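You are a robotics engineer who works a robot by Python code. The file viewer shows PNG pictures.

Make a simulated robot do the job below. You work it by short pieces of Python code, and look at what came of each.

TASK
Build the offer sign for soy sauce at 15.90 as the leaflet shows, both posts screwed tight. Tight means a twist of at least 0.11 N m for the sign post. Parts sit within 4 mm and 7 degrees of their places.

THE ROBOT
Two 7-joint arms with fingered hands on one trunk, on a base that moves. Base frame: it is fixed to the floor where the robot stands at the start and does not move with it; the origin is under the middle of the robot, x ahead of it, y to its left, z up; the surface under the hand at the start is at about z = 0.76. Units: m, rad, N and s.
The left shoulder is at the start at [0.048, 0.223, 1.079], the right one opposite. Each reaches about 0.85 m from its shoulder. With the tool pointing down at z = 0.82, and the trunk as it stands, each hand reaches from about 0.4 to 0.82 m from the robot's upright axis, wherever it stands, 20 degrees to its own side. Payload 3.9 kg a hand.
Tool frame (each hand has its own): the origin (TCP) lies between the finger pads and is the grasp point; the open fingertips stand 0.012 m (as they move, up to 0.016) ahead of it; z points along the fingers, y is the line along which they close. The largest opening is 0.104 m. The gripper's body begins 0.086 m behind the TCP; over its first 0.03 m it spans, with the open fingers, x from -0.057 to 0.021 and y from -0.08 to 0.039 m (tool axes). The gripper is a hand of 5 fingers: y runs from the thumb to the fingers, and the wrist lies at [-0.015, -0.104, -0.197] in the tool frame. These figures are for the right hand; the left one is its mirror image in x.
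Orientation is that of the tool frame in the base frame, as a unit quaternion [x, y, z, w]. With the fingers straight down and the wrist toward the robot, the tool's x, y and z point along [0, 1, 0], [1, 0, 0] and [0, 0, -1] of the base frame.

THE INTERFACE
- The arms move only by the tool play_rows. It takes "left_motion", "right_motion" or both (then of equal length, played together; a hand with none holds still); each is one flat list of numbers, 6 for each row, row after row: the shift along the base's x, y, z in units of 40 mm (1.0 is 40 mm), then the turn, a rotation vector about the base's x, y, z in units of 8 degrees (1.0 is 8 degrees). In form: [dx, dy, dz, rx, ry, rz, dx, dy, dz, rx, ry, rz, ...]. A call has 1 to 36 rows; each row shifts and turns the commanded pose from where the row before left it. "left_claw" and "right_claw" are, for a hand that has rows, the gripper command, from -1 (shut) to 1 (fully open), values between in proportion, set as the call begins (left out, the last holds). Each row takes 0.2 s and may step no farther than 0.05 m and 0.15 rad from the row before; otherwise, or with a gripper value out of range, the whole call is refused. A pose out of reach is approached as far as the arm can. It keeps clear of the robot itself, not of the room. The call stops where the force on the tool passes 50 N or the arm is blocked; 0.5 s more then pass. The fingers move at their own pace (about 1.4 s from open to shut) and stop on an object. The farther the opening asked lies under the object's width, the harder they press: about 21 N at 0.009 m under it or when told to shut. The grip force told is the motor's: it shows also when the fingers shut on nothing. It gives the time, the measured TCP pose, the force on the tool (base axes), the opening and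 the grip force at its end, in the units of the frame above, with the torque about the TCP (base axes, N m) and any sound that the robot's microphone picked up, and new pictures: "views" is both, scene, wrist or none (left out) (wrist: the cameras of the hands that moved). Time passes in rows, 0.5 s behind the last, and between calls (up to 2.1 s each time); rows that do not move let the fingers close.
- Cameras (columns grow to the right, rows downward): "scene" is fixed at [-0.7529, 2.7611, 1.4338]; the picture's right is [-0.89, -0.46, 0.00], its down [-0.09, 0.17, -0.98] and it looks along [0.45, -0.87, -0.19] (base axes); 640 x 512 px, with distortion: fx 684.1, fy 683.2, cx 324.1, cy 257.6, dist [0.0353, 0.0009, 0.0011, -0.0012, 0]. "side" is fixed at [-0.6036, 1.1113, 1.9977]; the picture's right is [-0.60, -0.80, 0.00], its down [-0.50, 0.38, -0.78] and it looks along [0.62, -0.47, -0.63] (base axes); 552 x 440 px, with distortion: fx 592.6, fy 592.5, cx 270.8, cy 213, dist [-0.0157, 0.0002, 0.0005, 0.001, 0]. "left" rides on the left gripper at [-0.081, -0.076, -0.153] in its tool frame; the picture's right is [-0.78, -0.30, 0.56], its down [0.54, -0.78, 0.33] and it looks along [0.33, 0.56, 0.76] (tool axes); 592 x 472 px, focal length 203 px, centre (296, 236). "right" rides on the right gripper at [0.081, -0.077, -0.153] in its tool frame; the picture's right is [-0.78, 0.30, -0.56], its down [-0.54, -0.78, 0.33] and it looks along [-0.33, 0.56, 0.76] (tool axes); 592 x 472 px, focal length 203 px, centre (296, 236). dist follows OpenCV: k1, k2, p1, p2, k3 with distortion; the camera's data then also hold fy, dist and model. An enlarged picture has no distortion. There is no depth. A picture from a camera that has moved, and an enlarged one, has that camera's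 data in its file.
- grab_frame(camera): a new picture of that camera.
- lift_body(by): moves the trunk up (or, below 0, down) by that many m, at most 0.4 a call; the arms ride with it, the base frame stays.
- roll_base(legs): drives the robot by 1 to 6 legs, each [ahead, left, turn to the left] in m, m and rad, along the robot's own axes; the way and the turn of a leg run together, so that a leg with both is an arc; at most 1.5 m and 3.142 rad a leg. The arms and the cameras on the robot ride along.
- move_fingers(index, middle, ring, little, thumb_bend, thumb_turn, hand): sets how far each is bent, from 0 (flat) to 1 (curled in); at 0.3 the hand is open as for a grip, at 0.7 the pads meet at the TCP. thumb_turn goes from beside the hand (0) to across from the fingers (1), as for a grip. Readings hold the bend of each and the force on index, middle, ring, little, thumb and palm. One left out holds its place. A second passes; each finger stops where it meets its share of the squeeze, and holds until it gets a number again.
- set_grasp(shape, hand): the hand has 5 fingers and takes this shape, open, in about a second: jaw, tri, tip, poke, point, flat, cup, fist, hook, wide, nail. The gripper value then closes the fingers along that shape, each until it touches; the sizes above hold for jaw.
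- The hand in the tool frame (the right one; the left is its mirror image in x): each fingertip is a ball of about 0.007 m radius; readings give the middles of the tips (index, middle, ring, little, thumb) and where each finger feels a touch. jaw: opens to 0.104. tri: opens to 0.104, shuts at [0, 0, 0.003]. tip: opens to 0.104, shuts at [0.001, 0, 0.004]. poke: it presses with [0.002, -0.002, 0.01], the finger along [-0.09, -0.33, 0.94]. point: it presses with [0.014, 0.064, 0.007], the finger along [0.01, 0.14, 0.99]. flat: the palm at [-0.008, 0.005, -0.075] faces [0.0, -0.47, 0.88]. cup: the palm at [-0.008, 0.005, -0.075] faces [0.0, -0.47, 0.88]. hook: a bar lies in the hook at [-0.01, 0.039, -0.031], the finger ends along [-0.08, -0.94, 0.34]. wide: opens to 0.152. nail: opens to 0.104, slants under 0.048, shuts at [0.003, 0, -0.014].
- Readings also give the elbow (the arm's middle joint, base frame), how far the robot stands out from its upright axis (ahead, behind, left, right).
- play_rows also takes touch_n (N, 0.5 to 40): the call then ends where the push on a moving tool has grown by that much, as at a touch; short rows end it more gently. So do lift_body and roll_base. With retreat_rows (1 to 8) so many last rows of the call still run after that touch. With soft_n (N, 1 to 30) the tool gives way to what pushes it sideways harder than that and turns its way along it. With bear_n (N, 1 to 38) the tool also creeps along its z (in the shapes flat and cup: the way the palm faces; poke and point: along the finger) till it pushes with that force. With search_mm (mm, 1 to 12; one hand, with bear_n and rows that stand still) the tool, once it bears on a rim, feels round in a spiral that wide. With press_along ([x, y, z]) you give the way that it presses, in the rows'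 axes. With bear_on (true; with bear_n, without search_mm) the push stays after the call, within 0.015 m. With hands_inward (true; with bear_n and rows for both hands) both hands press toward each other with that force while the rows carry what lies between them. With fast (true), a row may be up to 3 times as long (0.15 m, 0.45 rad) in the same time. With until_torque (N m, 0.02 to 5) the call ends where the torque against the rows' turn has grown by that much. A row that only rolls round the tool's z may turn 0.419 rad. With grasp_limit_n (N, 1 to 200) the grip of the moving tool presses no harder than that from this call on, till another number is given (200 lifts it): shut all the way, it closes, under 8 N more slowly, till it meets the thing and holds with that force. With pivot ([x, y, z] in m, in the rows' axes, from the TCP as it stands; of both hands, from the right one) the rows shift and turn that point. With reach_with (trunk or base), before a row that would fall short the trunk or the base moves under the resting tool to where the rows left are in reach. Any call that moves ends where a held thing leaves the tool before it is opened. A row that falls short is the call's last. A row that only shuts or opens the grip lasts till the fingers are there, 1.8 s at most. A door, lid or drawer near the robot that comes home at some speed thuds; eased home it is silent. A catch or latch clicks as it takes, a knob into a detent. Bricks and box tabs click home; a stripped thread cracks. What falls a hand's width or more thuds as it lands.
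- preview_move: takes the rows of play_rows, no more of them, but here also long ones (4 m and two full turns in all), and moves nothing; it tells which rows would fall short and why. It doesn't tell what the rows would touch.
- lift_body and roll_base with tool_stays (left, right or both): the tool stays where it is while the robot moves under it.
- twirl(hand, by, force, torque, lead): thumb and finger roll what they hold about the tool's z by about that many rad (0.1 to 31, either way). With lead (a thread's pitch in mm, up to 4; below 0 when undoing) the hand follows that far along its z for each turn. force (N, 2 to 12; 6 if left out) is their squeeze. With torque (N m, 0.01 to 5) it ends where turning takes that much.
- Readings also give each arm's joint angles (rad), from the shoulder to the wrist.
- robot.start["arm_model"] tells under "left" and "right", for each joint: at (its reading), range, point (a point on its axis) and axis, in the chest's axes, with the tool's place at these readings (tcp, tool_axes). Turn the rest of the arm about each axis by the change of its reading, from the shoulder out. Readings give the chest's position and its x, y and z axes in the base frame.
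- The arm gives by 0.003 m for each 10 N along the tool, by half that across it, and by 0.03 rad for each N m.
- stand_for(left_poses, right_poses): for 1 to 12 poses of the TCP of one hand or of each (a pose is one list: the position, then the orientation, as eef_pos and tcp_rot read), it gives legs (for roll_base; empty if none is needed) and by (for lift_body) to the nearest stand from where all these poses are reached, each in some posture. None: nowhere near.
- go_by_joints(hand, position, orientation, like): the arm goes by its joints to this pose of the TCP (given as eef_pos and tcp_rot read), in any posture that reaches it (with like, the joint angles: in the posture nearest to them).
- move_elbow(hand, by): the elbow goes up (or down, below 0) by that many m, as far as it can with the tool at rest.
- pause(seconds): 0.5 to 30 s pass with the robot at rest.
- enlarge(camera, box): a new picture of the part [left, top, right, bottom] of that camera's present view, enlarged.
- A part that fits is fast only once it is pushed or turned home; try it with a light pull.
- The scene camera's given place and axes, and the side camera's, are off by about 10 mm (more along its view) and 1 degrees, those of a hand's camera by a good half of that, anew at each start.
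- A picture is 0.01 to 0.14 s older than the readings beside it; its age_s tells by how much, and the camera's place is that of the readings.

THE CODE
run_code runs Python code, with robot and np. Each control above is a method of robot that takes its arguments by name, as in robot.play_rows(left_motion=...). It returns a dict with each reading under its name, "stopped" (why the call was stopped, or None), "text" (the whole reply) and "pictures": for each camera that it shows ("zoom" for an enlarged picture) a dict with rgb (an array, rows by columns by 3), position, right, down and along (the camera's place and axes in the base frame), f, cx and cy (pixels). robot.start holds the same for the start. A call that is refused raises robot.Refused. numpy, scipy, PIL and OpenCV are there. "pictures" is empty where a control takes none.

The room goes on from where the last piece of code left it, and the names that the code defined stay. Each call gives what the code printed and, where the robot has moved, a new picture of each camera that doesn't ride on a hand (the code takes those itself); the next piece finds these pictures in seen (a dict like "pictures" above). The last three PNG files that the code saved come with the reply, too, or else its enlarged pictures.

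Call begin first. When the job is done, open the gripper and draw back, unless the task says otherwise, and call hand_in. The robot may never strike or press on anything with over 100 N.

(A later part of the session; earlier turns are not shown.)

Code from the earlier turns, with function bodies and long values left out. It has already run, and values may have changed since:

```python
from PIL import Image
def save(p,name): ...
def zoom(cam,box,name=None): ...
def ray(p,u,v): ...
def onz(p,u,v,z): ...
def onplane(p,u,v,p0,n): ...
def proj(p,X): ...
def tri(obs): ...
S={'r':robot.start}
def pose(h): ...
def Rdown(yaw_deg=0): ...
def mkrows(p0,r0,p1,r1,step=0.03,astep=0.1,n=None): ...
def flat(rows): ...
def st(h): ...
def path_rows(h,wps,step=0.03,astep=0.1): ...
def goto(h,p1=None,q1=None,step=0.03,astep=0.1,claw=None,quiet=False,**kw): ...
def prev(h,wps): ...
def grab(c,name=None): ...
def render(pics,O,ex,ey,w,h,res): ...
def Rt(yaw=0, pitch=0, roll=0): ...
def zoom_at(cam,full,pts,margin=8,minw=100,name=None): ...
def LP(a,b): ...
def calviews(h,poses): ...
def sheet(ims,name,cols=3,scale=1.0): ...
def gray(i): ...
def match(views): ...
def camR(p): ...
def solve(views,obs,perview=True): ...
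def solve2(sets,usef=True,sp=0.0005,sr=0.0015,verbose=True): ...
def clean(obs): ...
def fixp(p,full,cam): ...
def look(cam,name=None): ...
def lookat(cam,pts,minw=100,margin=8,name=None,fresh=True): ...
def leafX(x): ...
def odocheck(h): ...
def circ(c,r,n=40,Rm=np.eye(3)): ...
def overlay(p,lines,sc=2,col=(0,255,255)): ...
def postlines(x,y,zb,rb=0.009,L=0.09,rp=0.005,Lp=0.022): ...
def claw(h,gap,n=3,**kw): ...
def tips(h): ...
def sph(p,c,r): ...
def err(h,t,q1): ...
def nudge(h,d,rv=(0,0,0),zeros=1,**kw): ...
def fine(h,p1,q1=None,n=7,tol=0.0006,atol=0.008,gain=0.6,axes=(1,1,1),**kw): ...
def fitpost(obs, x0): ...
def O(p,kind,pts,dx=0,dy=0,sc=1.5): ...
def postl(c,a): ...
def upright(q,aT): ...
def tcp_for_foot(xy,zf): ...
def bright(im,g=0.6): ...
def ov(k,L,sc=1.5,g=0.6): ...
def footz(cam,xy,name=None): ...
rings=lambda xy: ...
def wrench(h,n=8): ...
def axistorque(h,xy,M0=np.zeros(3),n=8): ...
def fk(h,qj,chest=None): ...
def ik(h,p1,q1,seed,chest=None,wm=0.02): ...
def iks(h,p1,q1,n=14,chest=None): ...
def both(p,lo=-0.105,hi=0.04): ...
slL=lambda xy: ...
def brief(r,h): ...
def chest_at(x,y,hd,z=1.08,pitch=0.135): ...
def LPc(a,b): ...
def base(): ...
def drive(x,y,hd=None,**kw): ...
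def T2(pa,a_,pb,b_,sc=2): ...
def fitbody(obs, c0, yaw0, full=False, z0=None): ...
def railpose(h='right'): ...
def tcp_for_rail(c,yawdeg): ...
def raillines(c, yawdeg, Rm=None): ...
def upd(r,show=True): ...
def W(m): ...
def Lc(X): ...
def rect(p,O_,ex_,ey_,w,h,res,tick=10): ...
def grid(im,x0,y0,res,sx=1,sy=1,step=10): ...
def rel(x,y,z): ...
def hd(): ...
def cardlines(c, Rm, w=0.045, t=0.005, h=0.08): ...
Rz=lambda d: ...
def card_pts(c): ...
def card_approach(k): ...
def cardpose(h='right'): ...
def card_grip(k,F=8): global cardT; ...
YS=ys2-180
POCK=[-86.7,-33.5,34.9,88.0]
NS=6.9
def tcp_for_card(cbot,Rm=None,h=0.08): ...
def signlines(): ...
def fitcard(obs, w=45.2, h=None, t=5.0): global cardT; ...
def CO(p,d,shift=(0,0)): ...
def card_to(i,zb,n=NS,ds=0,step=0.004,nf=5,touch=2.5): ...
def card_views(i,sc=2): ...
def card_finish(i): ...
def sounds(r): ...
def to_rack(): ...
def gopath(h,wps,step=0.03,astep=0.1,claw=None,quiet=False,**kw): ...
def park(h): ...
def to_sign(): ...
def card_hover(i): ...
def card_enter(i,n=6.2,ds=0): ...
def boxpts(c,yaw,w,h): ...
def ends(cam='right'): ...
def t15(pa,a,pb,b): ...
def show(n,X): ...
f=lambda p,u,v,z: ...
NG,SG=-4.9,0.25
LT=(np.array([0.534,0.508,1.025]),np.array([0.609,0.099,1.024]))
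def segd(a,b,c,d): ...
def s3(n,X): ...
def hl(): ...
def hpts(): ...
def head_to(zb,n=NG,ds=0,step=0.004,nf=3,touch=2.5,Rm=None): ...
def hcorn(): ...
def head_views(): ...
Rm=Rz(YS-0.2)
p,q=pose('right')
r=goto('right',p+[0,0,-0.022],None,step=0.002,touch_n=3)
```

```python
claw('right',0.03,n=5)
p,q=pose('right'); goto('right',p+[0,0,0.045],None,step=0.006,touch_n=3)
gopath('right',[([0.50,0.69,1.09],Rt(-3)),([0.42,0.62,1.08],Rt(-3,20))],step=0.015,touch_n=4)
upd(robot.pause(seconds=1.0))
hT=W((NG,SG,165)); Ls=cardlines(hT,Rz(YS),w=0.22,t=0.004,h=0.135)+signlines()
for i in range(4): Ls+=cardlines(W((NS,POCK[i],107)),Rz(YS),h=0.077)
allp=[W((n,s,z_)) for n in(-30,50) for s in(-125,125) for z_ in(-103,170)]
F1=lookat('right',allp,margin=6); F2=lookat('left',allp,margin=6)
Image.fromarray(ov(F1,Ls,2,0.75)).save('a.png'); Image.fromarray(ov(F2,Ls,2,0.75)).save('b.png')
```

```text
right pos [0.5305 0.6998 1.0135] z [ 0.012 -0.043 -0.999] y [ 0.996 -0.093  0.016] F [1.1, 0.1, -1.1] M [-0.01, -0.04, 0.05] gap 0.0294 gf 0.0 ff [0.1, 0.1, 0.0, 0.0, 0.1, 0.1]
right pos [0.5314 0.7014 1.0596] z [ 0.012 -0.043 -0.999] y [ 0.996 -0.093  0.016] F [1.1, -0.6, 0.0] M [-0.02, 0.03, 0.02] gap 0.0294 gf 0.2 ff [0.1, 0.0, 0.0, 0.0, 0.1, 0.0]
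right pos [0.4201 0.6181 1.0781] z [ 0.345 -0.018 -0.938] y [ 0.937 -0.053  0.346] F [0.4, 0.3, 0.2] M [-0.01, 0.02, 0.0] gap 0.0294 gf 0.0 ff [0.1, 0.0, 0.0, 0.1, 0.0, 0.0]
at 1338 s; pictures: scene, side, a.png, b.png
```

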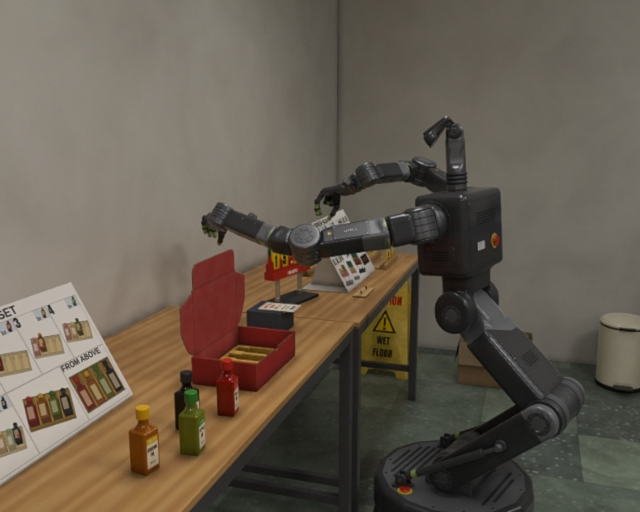

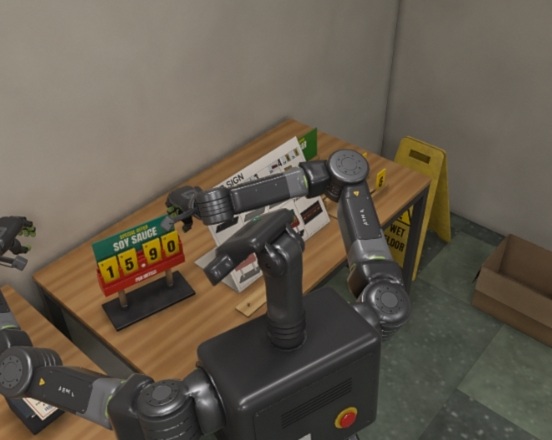

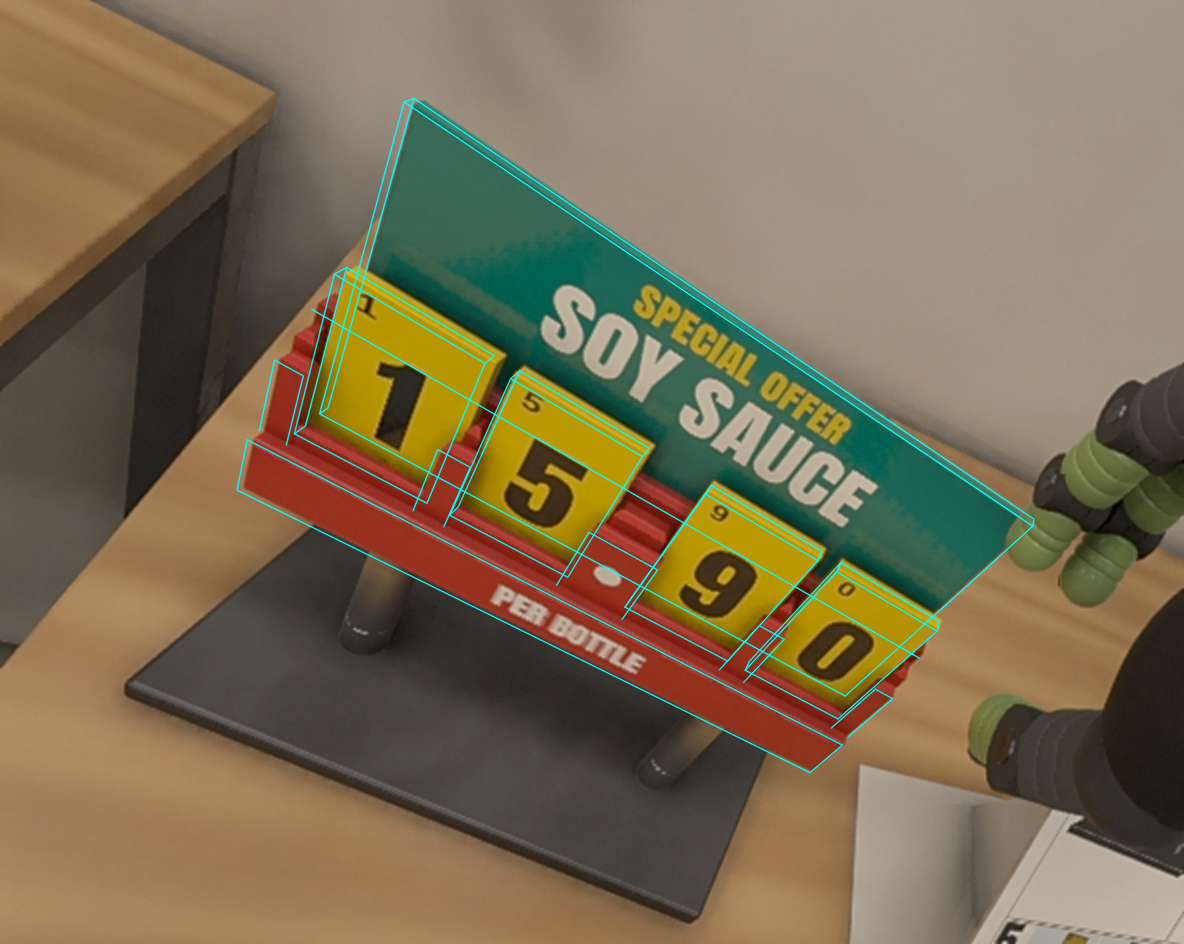

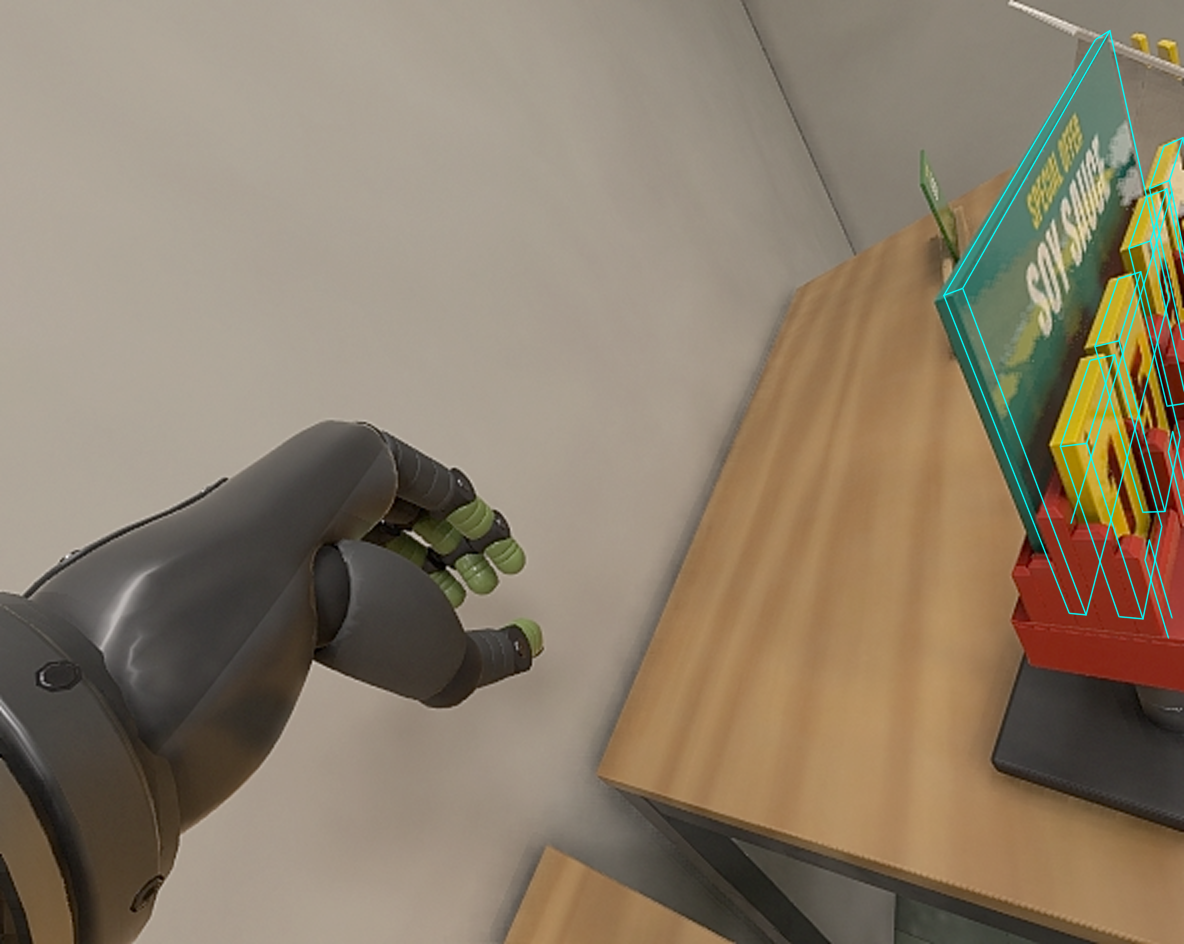

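```python
gopath('left',[([0.62,0.925,1.14],Rt(-38,28)),([0.42,0.95,1.14],Rt(-25,30))],step=0.02); print(S['r']['left_elbow'])
goto('right',rel(0.40,-0.25,1.18),Rt(hd()),step=0.02)
goto('left',[0.41,0.93,0.985],Rt(-32,42),step=0.012,touch_n=4); print(S['r']['left_elbow'],fk('left',np.array(S['r']['left_joint angles']))[2][5])
upd(robot.pause(seconds=1.0))
F3=lookat('left',allp,margin=6)
F4=lookat('left',[W((n,s,z_)) for n in(-15,15) for s in(-80,80) for z_ in(-103,10)],margin=4)
Image.fromarray(ov(F3,[],2,0.75)).save('a.png'); Image.fromarray(ov(F4,[],2,0.6)).save('b.png')
F5=lookat('right',[np.array(k) for k in([0.534,0.508,1.025],[0.609,0.099,1.024],[0.3875,0.481,0.765],[0.463,0.073,0.765])],margin=4)
Image.fromarray(ov(F5,[list(LT),[np.array([0.3875,0.481,0.765]),np.array([0.463,0.073,0.765])]],2.4,0.9)).save('c.png')
```

```text
left pos [0.4196 0.9491 1.1413] z [ 0.453 -0.211 -0.866] y [ 0.784 -0.368  0.5  ] F [-0.4, 0.1, 0.5] M [-0.02, 0.01, 0.0] gap 0.0225 gf 0.0 ff [0.0, 0.0, 0.0, 0.1, 0.1, 0.0]
[0.0552, 1.223, 1.1213]
right pos [0.2467 0.3975 1.1792] z [-0.001  0.001 -1.   ] y [ 0.992 -0.124 -0.001] F [-0.4, -0.3, 0.7] M [-0.02, -0.01, 0.03] gap 0.0294 gf 0.1 ff [0.1, 0.0, 0.1, 0.0, 0.0, 0.0]
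left pos [0.4107 0.9305 0.9862] z [ 0.571 -0.354 -0.741] y [ 0.633 -0.386  0.671] F [-0.1, -0.6, 0.4] M [0.02, -0.01, 0.03] gap 0.0225 gf 0.1 ff [0.0, 0.0, 0.0, 0.0, 0.0, 0.1]
[0.0032, 1.2363, 1.1163] [0.238  1.0518 1.064 ]
at 1354 s; pictures: scene, side, a.png, b.png, c.png
```

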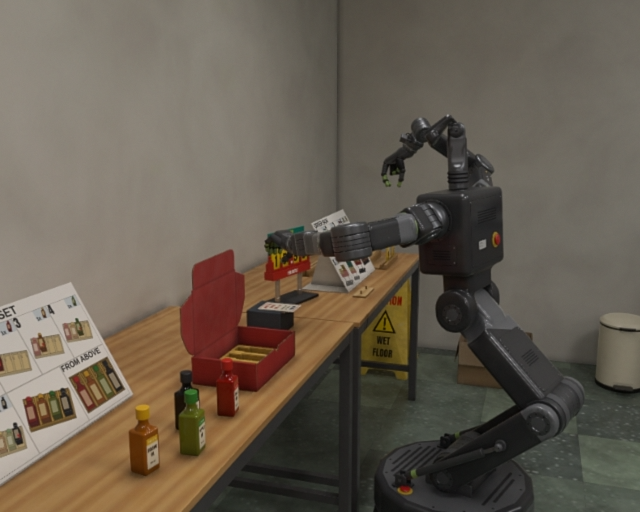

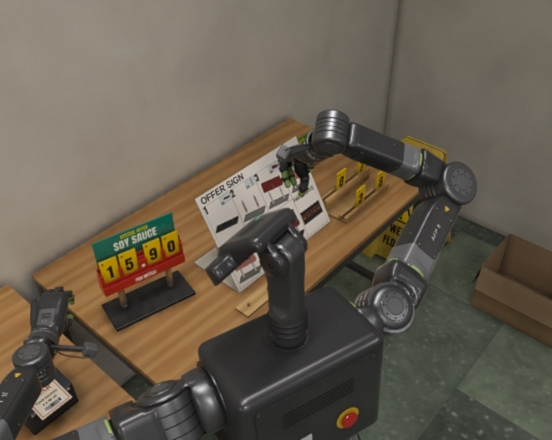

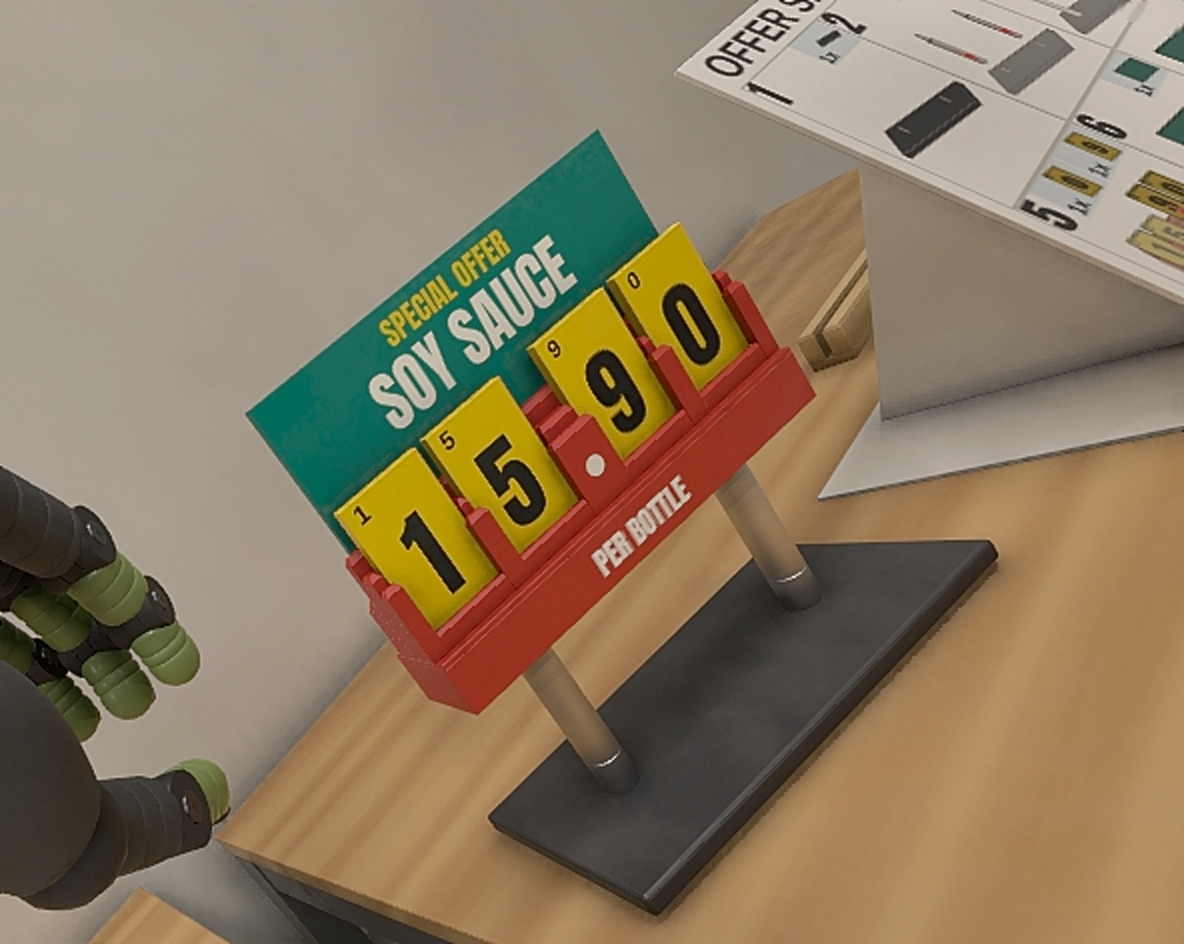

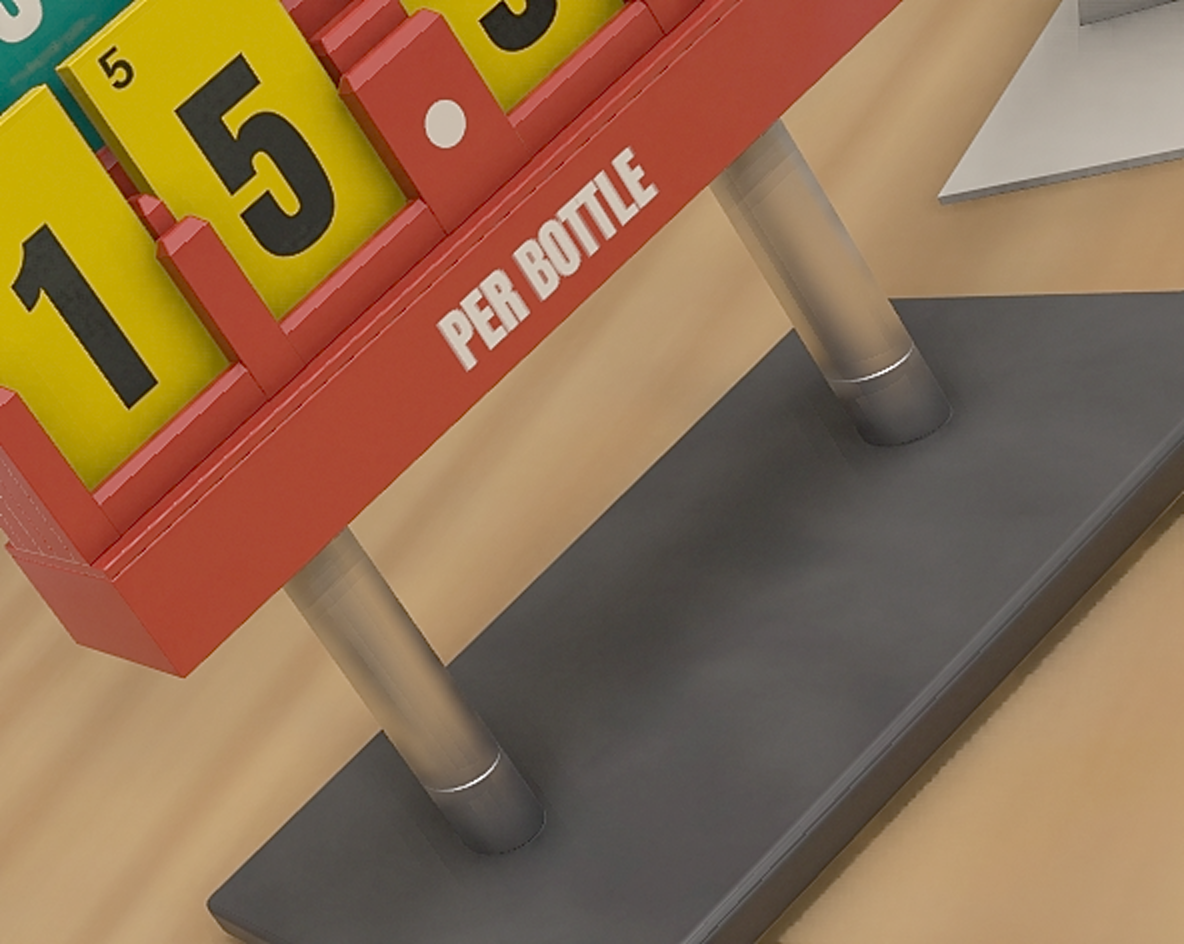

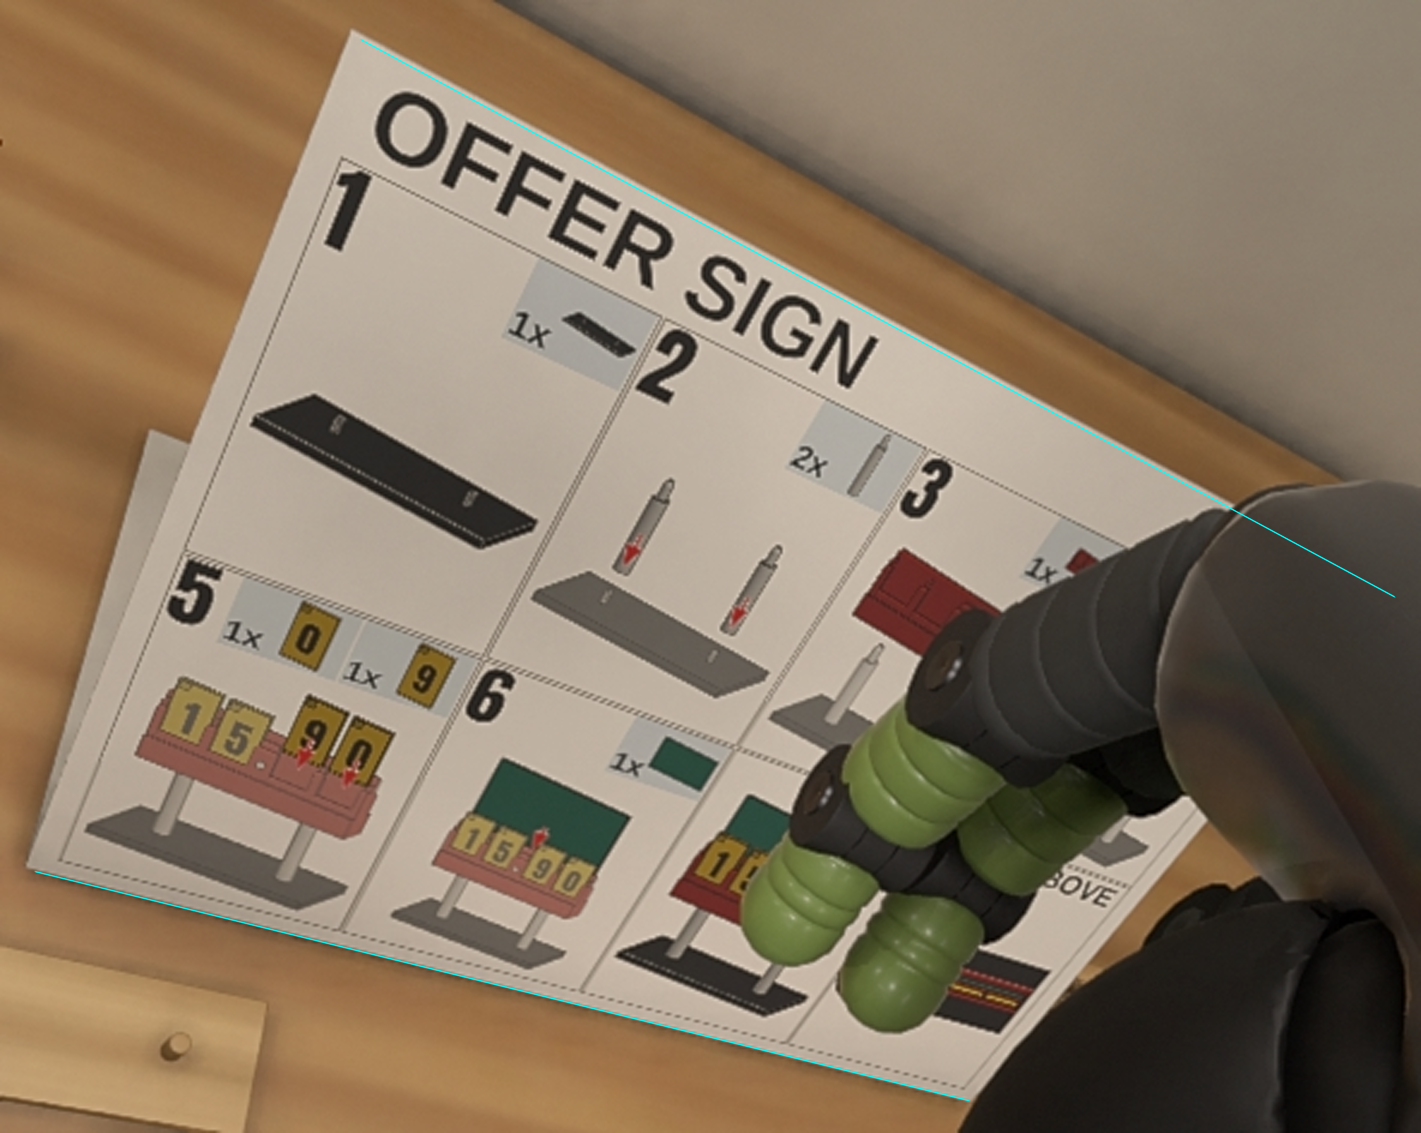

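```python
park('left')
claw('left',0.104,n=6); claw('right',0.104,n=6,grasp_limit_n=200)
drive(-0.25,0.45,0)
drive(-0.15,0.0,0)
upd(robot.pause(seconds=1.0))
a0=robot.start['pictures']; print(a0.keys())
s1=robot.grab_frame(camera='side')['pictures']['side']['rgb']; c1=robot.grab_frame(camera='scene')['pictures']['scene']['rgb']
im=np.concatenate([np.array(a0['side']['rgb']),np.array(s1)],1); Image.fromarray(im.astype(np.uint8)).resize((im.shape[1]*3//2,im.shape[0]*3//2),Image.LANCZOS).save('a.png')
im=np.concatenate([np.array(a0['scene']['rgb']),np.array(c1)],1); Image.fromarray(im.astype(np.uint8)).resize((im.shape[1]*5//4,im.shape[0]*5//4),Image.LANCZOS).save('b.png')
zz=robot.enlarge(camera='side',box=[70,190,230,340])['pictures']['zoom']['rgb']; Image.fromarray(np.array(zz).astype(np.uint8)).save('c.png')
```

```text
left pos [0.3226 1.0047 1.1588] z [-0.001  0.001 -1.   ] y [ 0.999 -0.04  -0.001] F [0.8, 0.2, 0.2] M [0.01, -0.01, -0.02] gap 0.0988 gf 0.0 ff [0.1, 0.1, 0.0, 0.0, 0.1, 0.1]
right pos [0.2463 0.3979 1.1791] z [-0.001  0.001 -1.   ] y [ 0.992 -0.124 -0.001] F [0.5, -0.4, -0.1] M [0.01, 0.0, 0.0] gap 0.1038 gf 0.1 ff [0.1, 0.1, 0.0, 0.1, 0.0, 0.1]
base [-0.2513  0.4421  0.001 ] [0.473, 0.399, 0.544, 0.571]
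base [-0.1469  0.0061  0.015 ] [0.473, 0.399, 0.543, 0.572]
dict_keys(['scene', 'right', 'left', 'side'])
at 1373 s; pictures: scene, side, a.png, b.png, c.png
```

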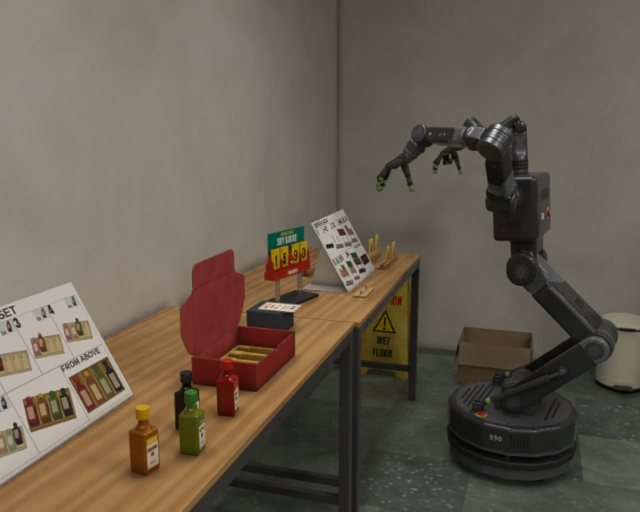

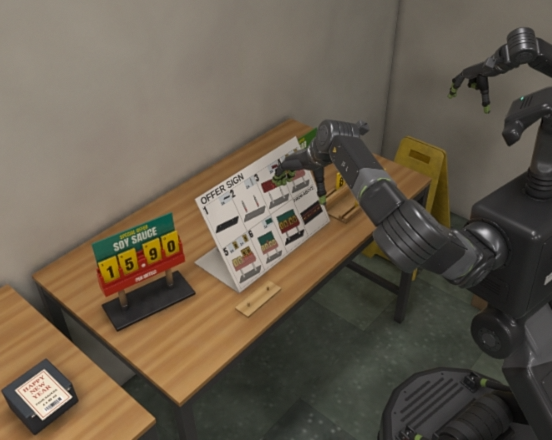

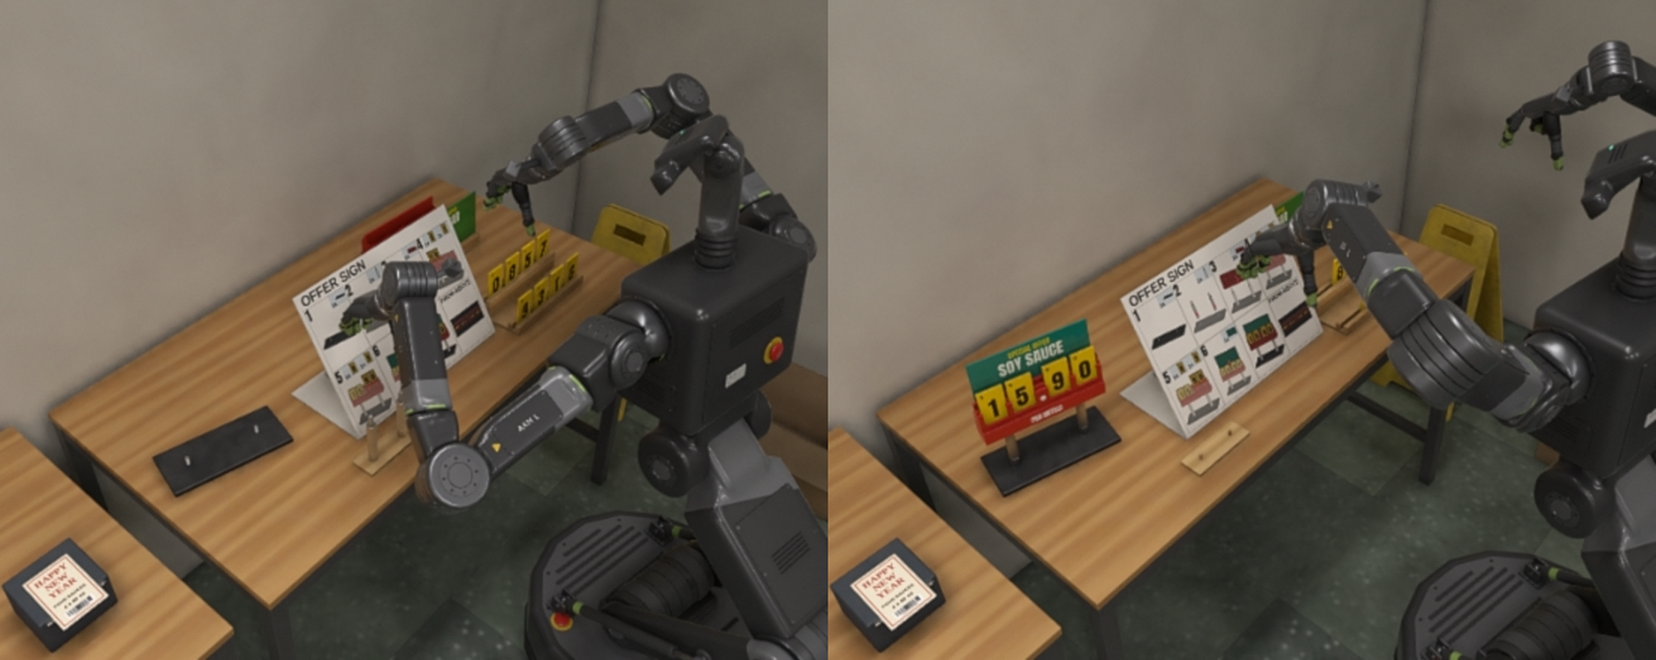

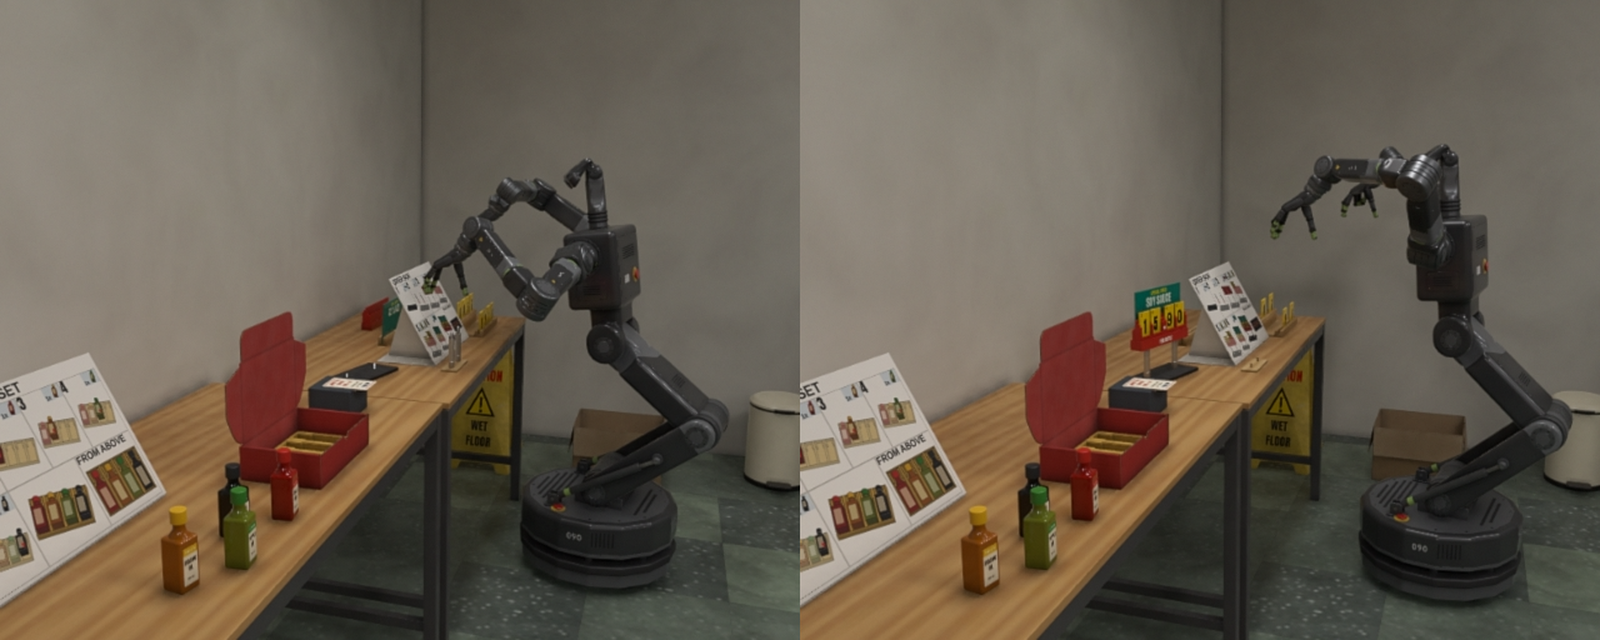

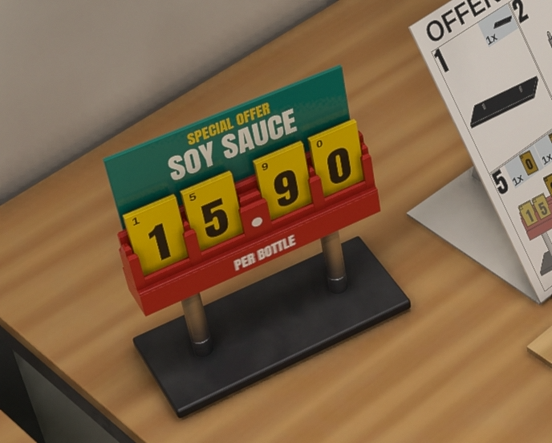

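Request:
hand_in()

```text
Handed in.
```

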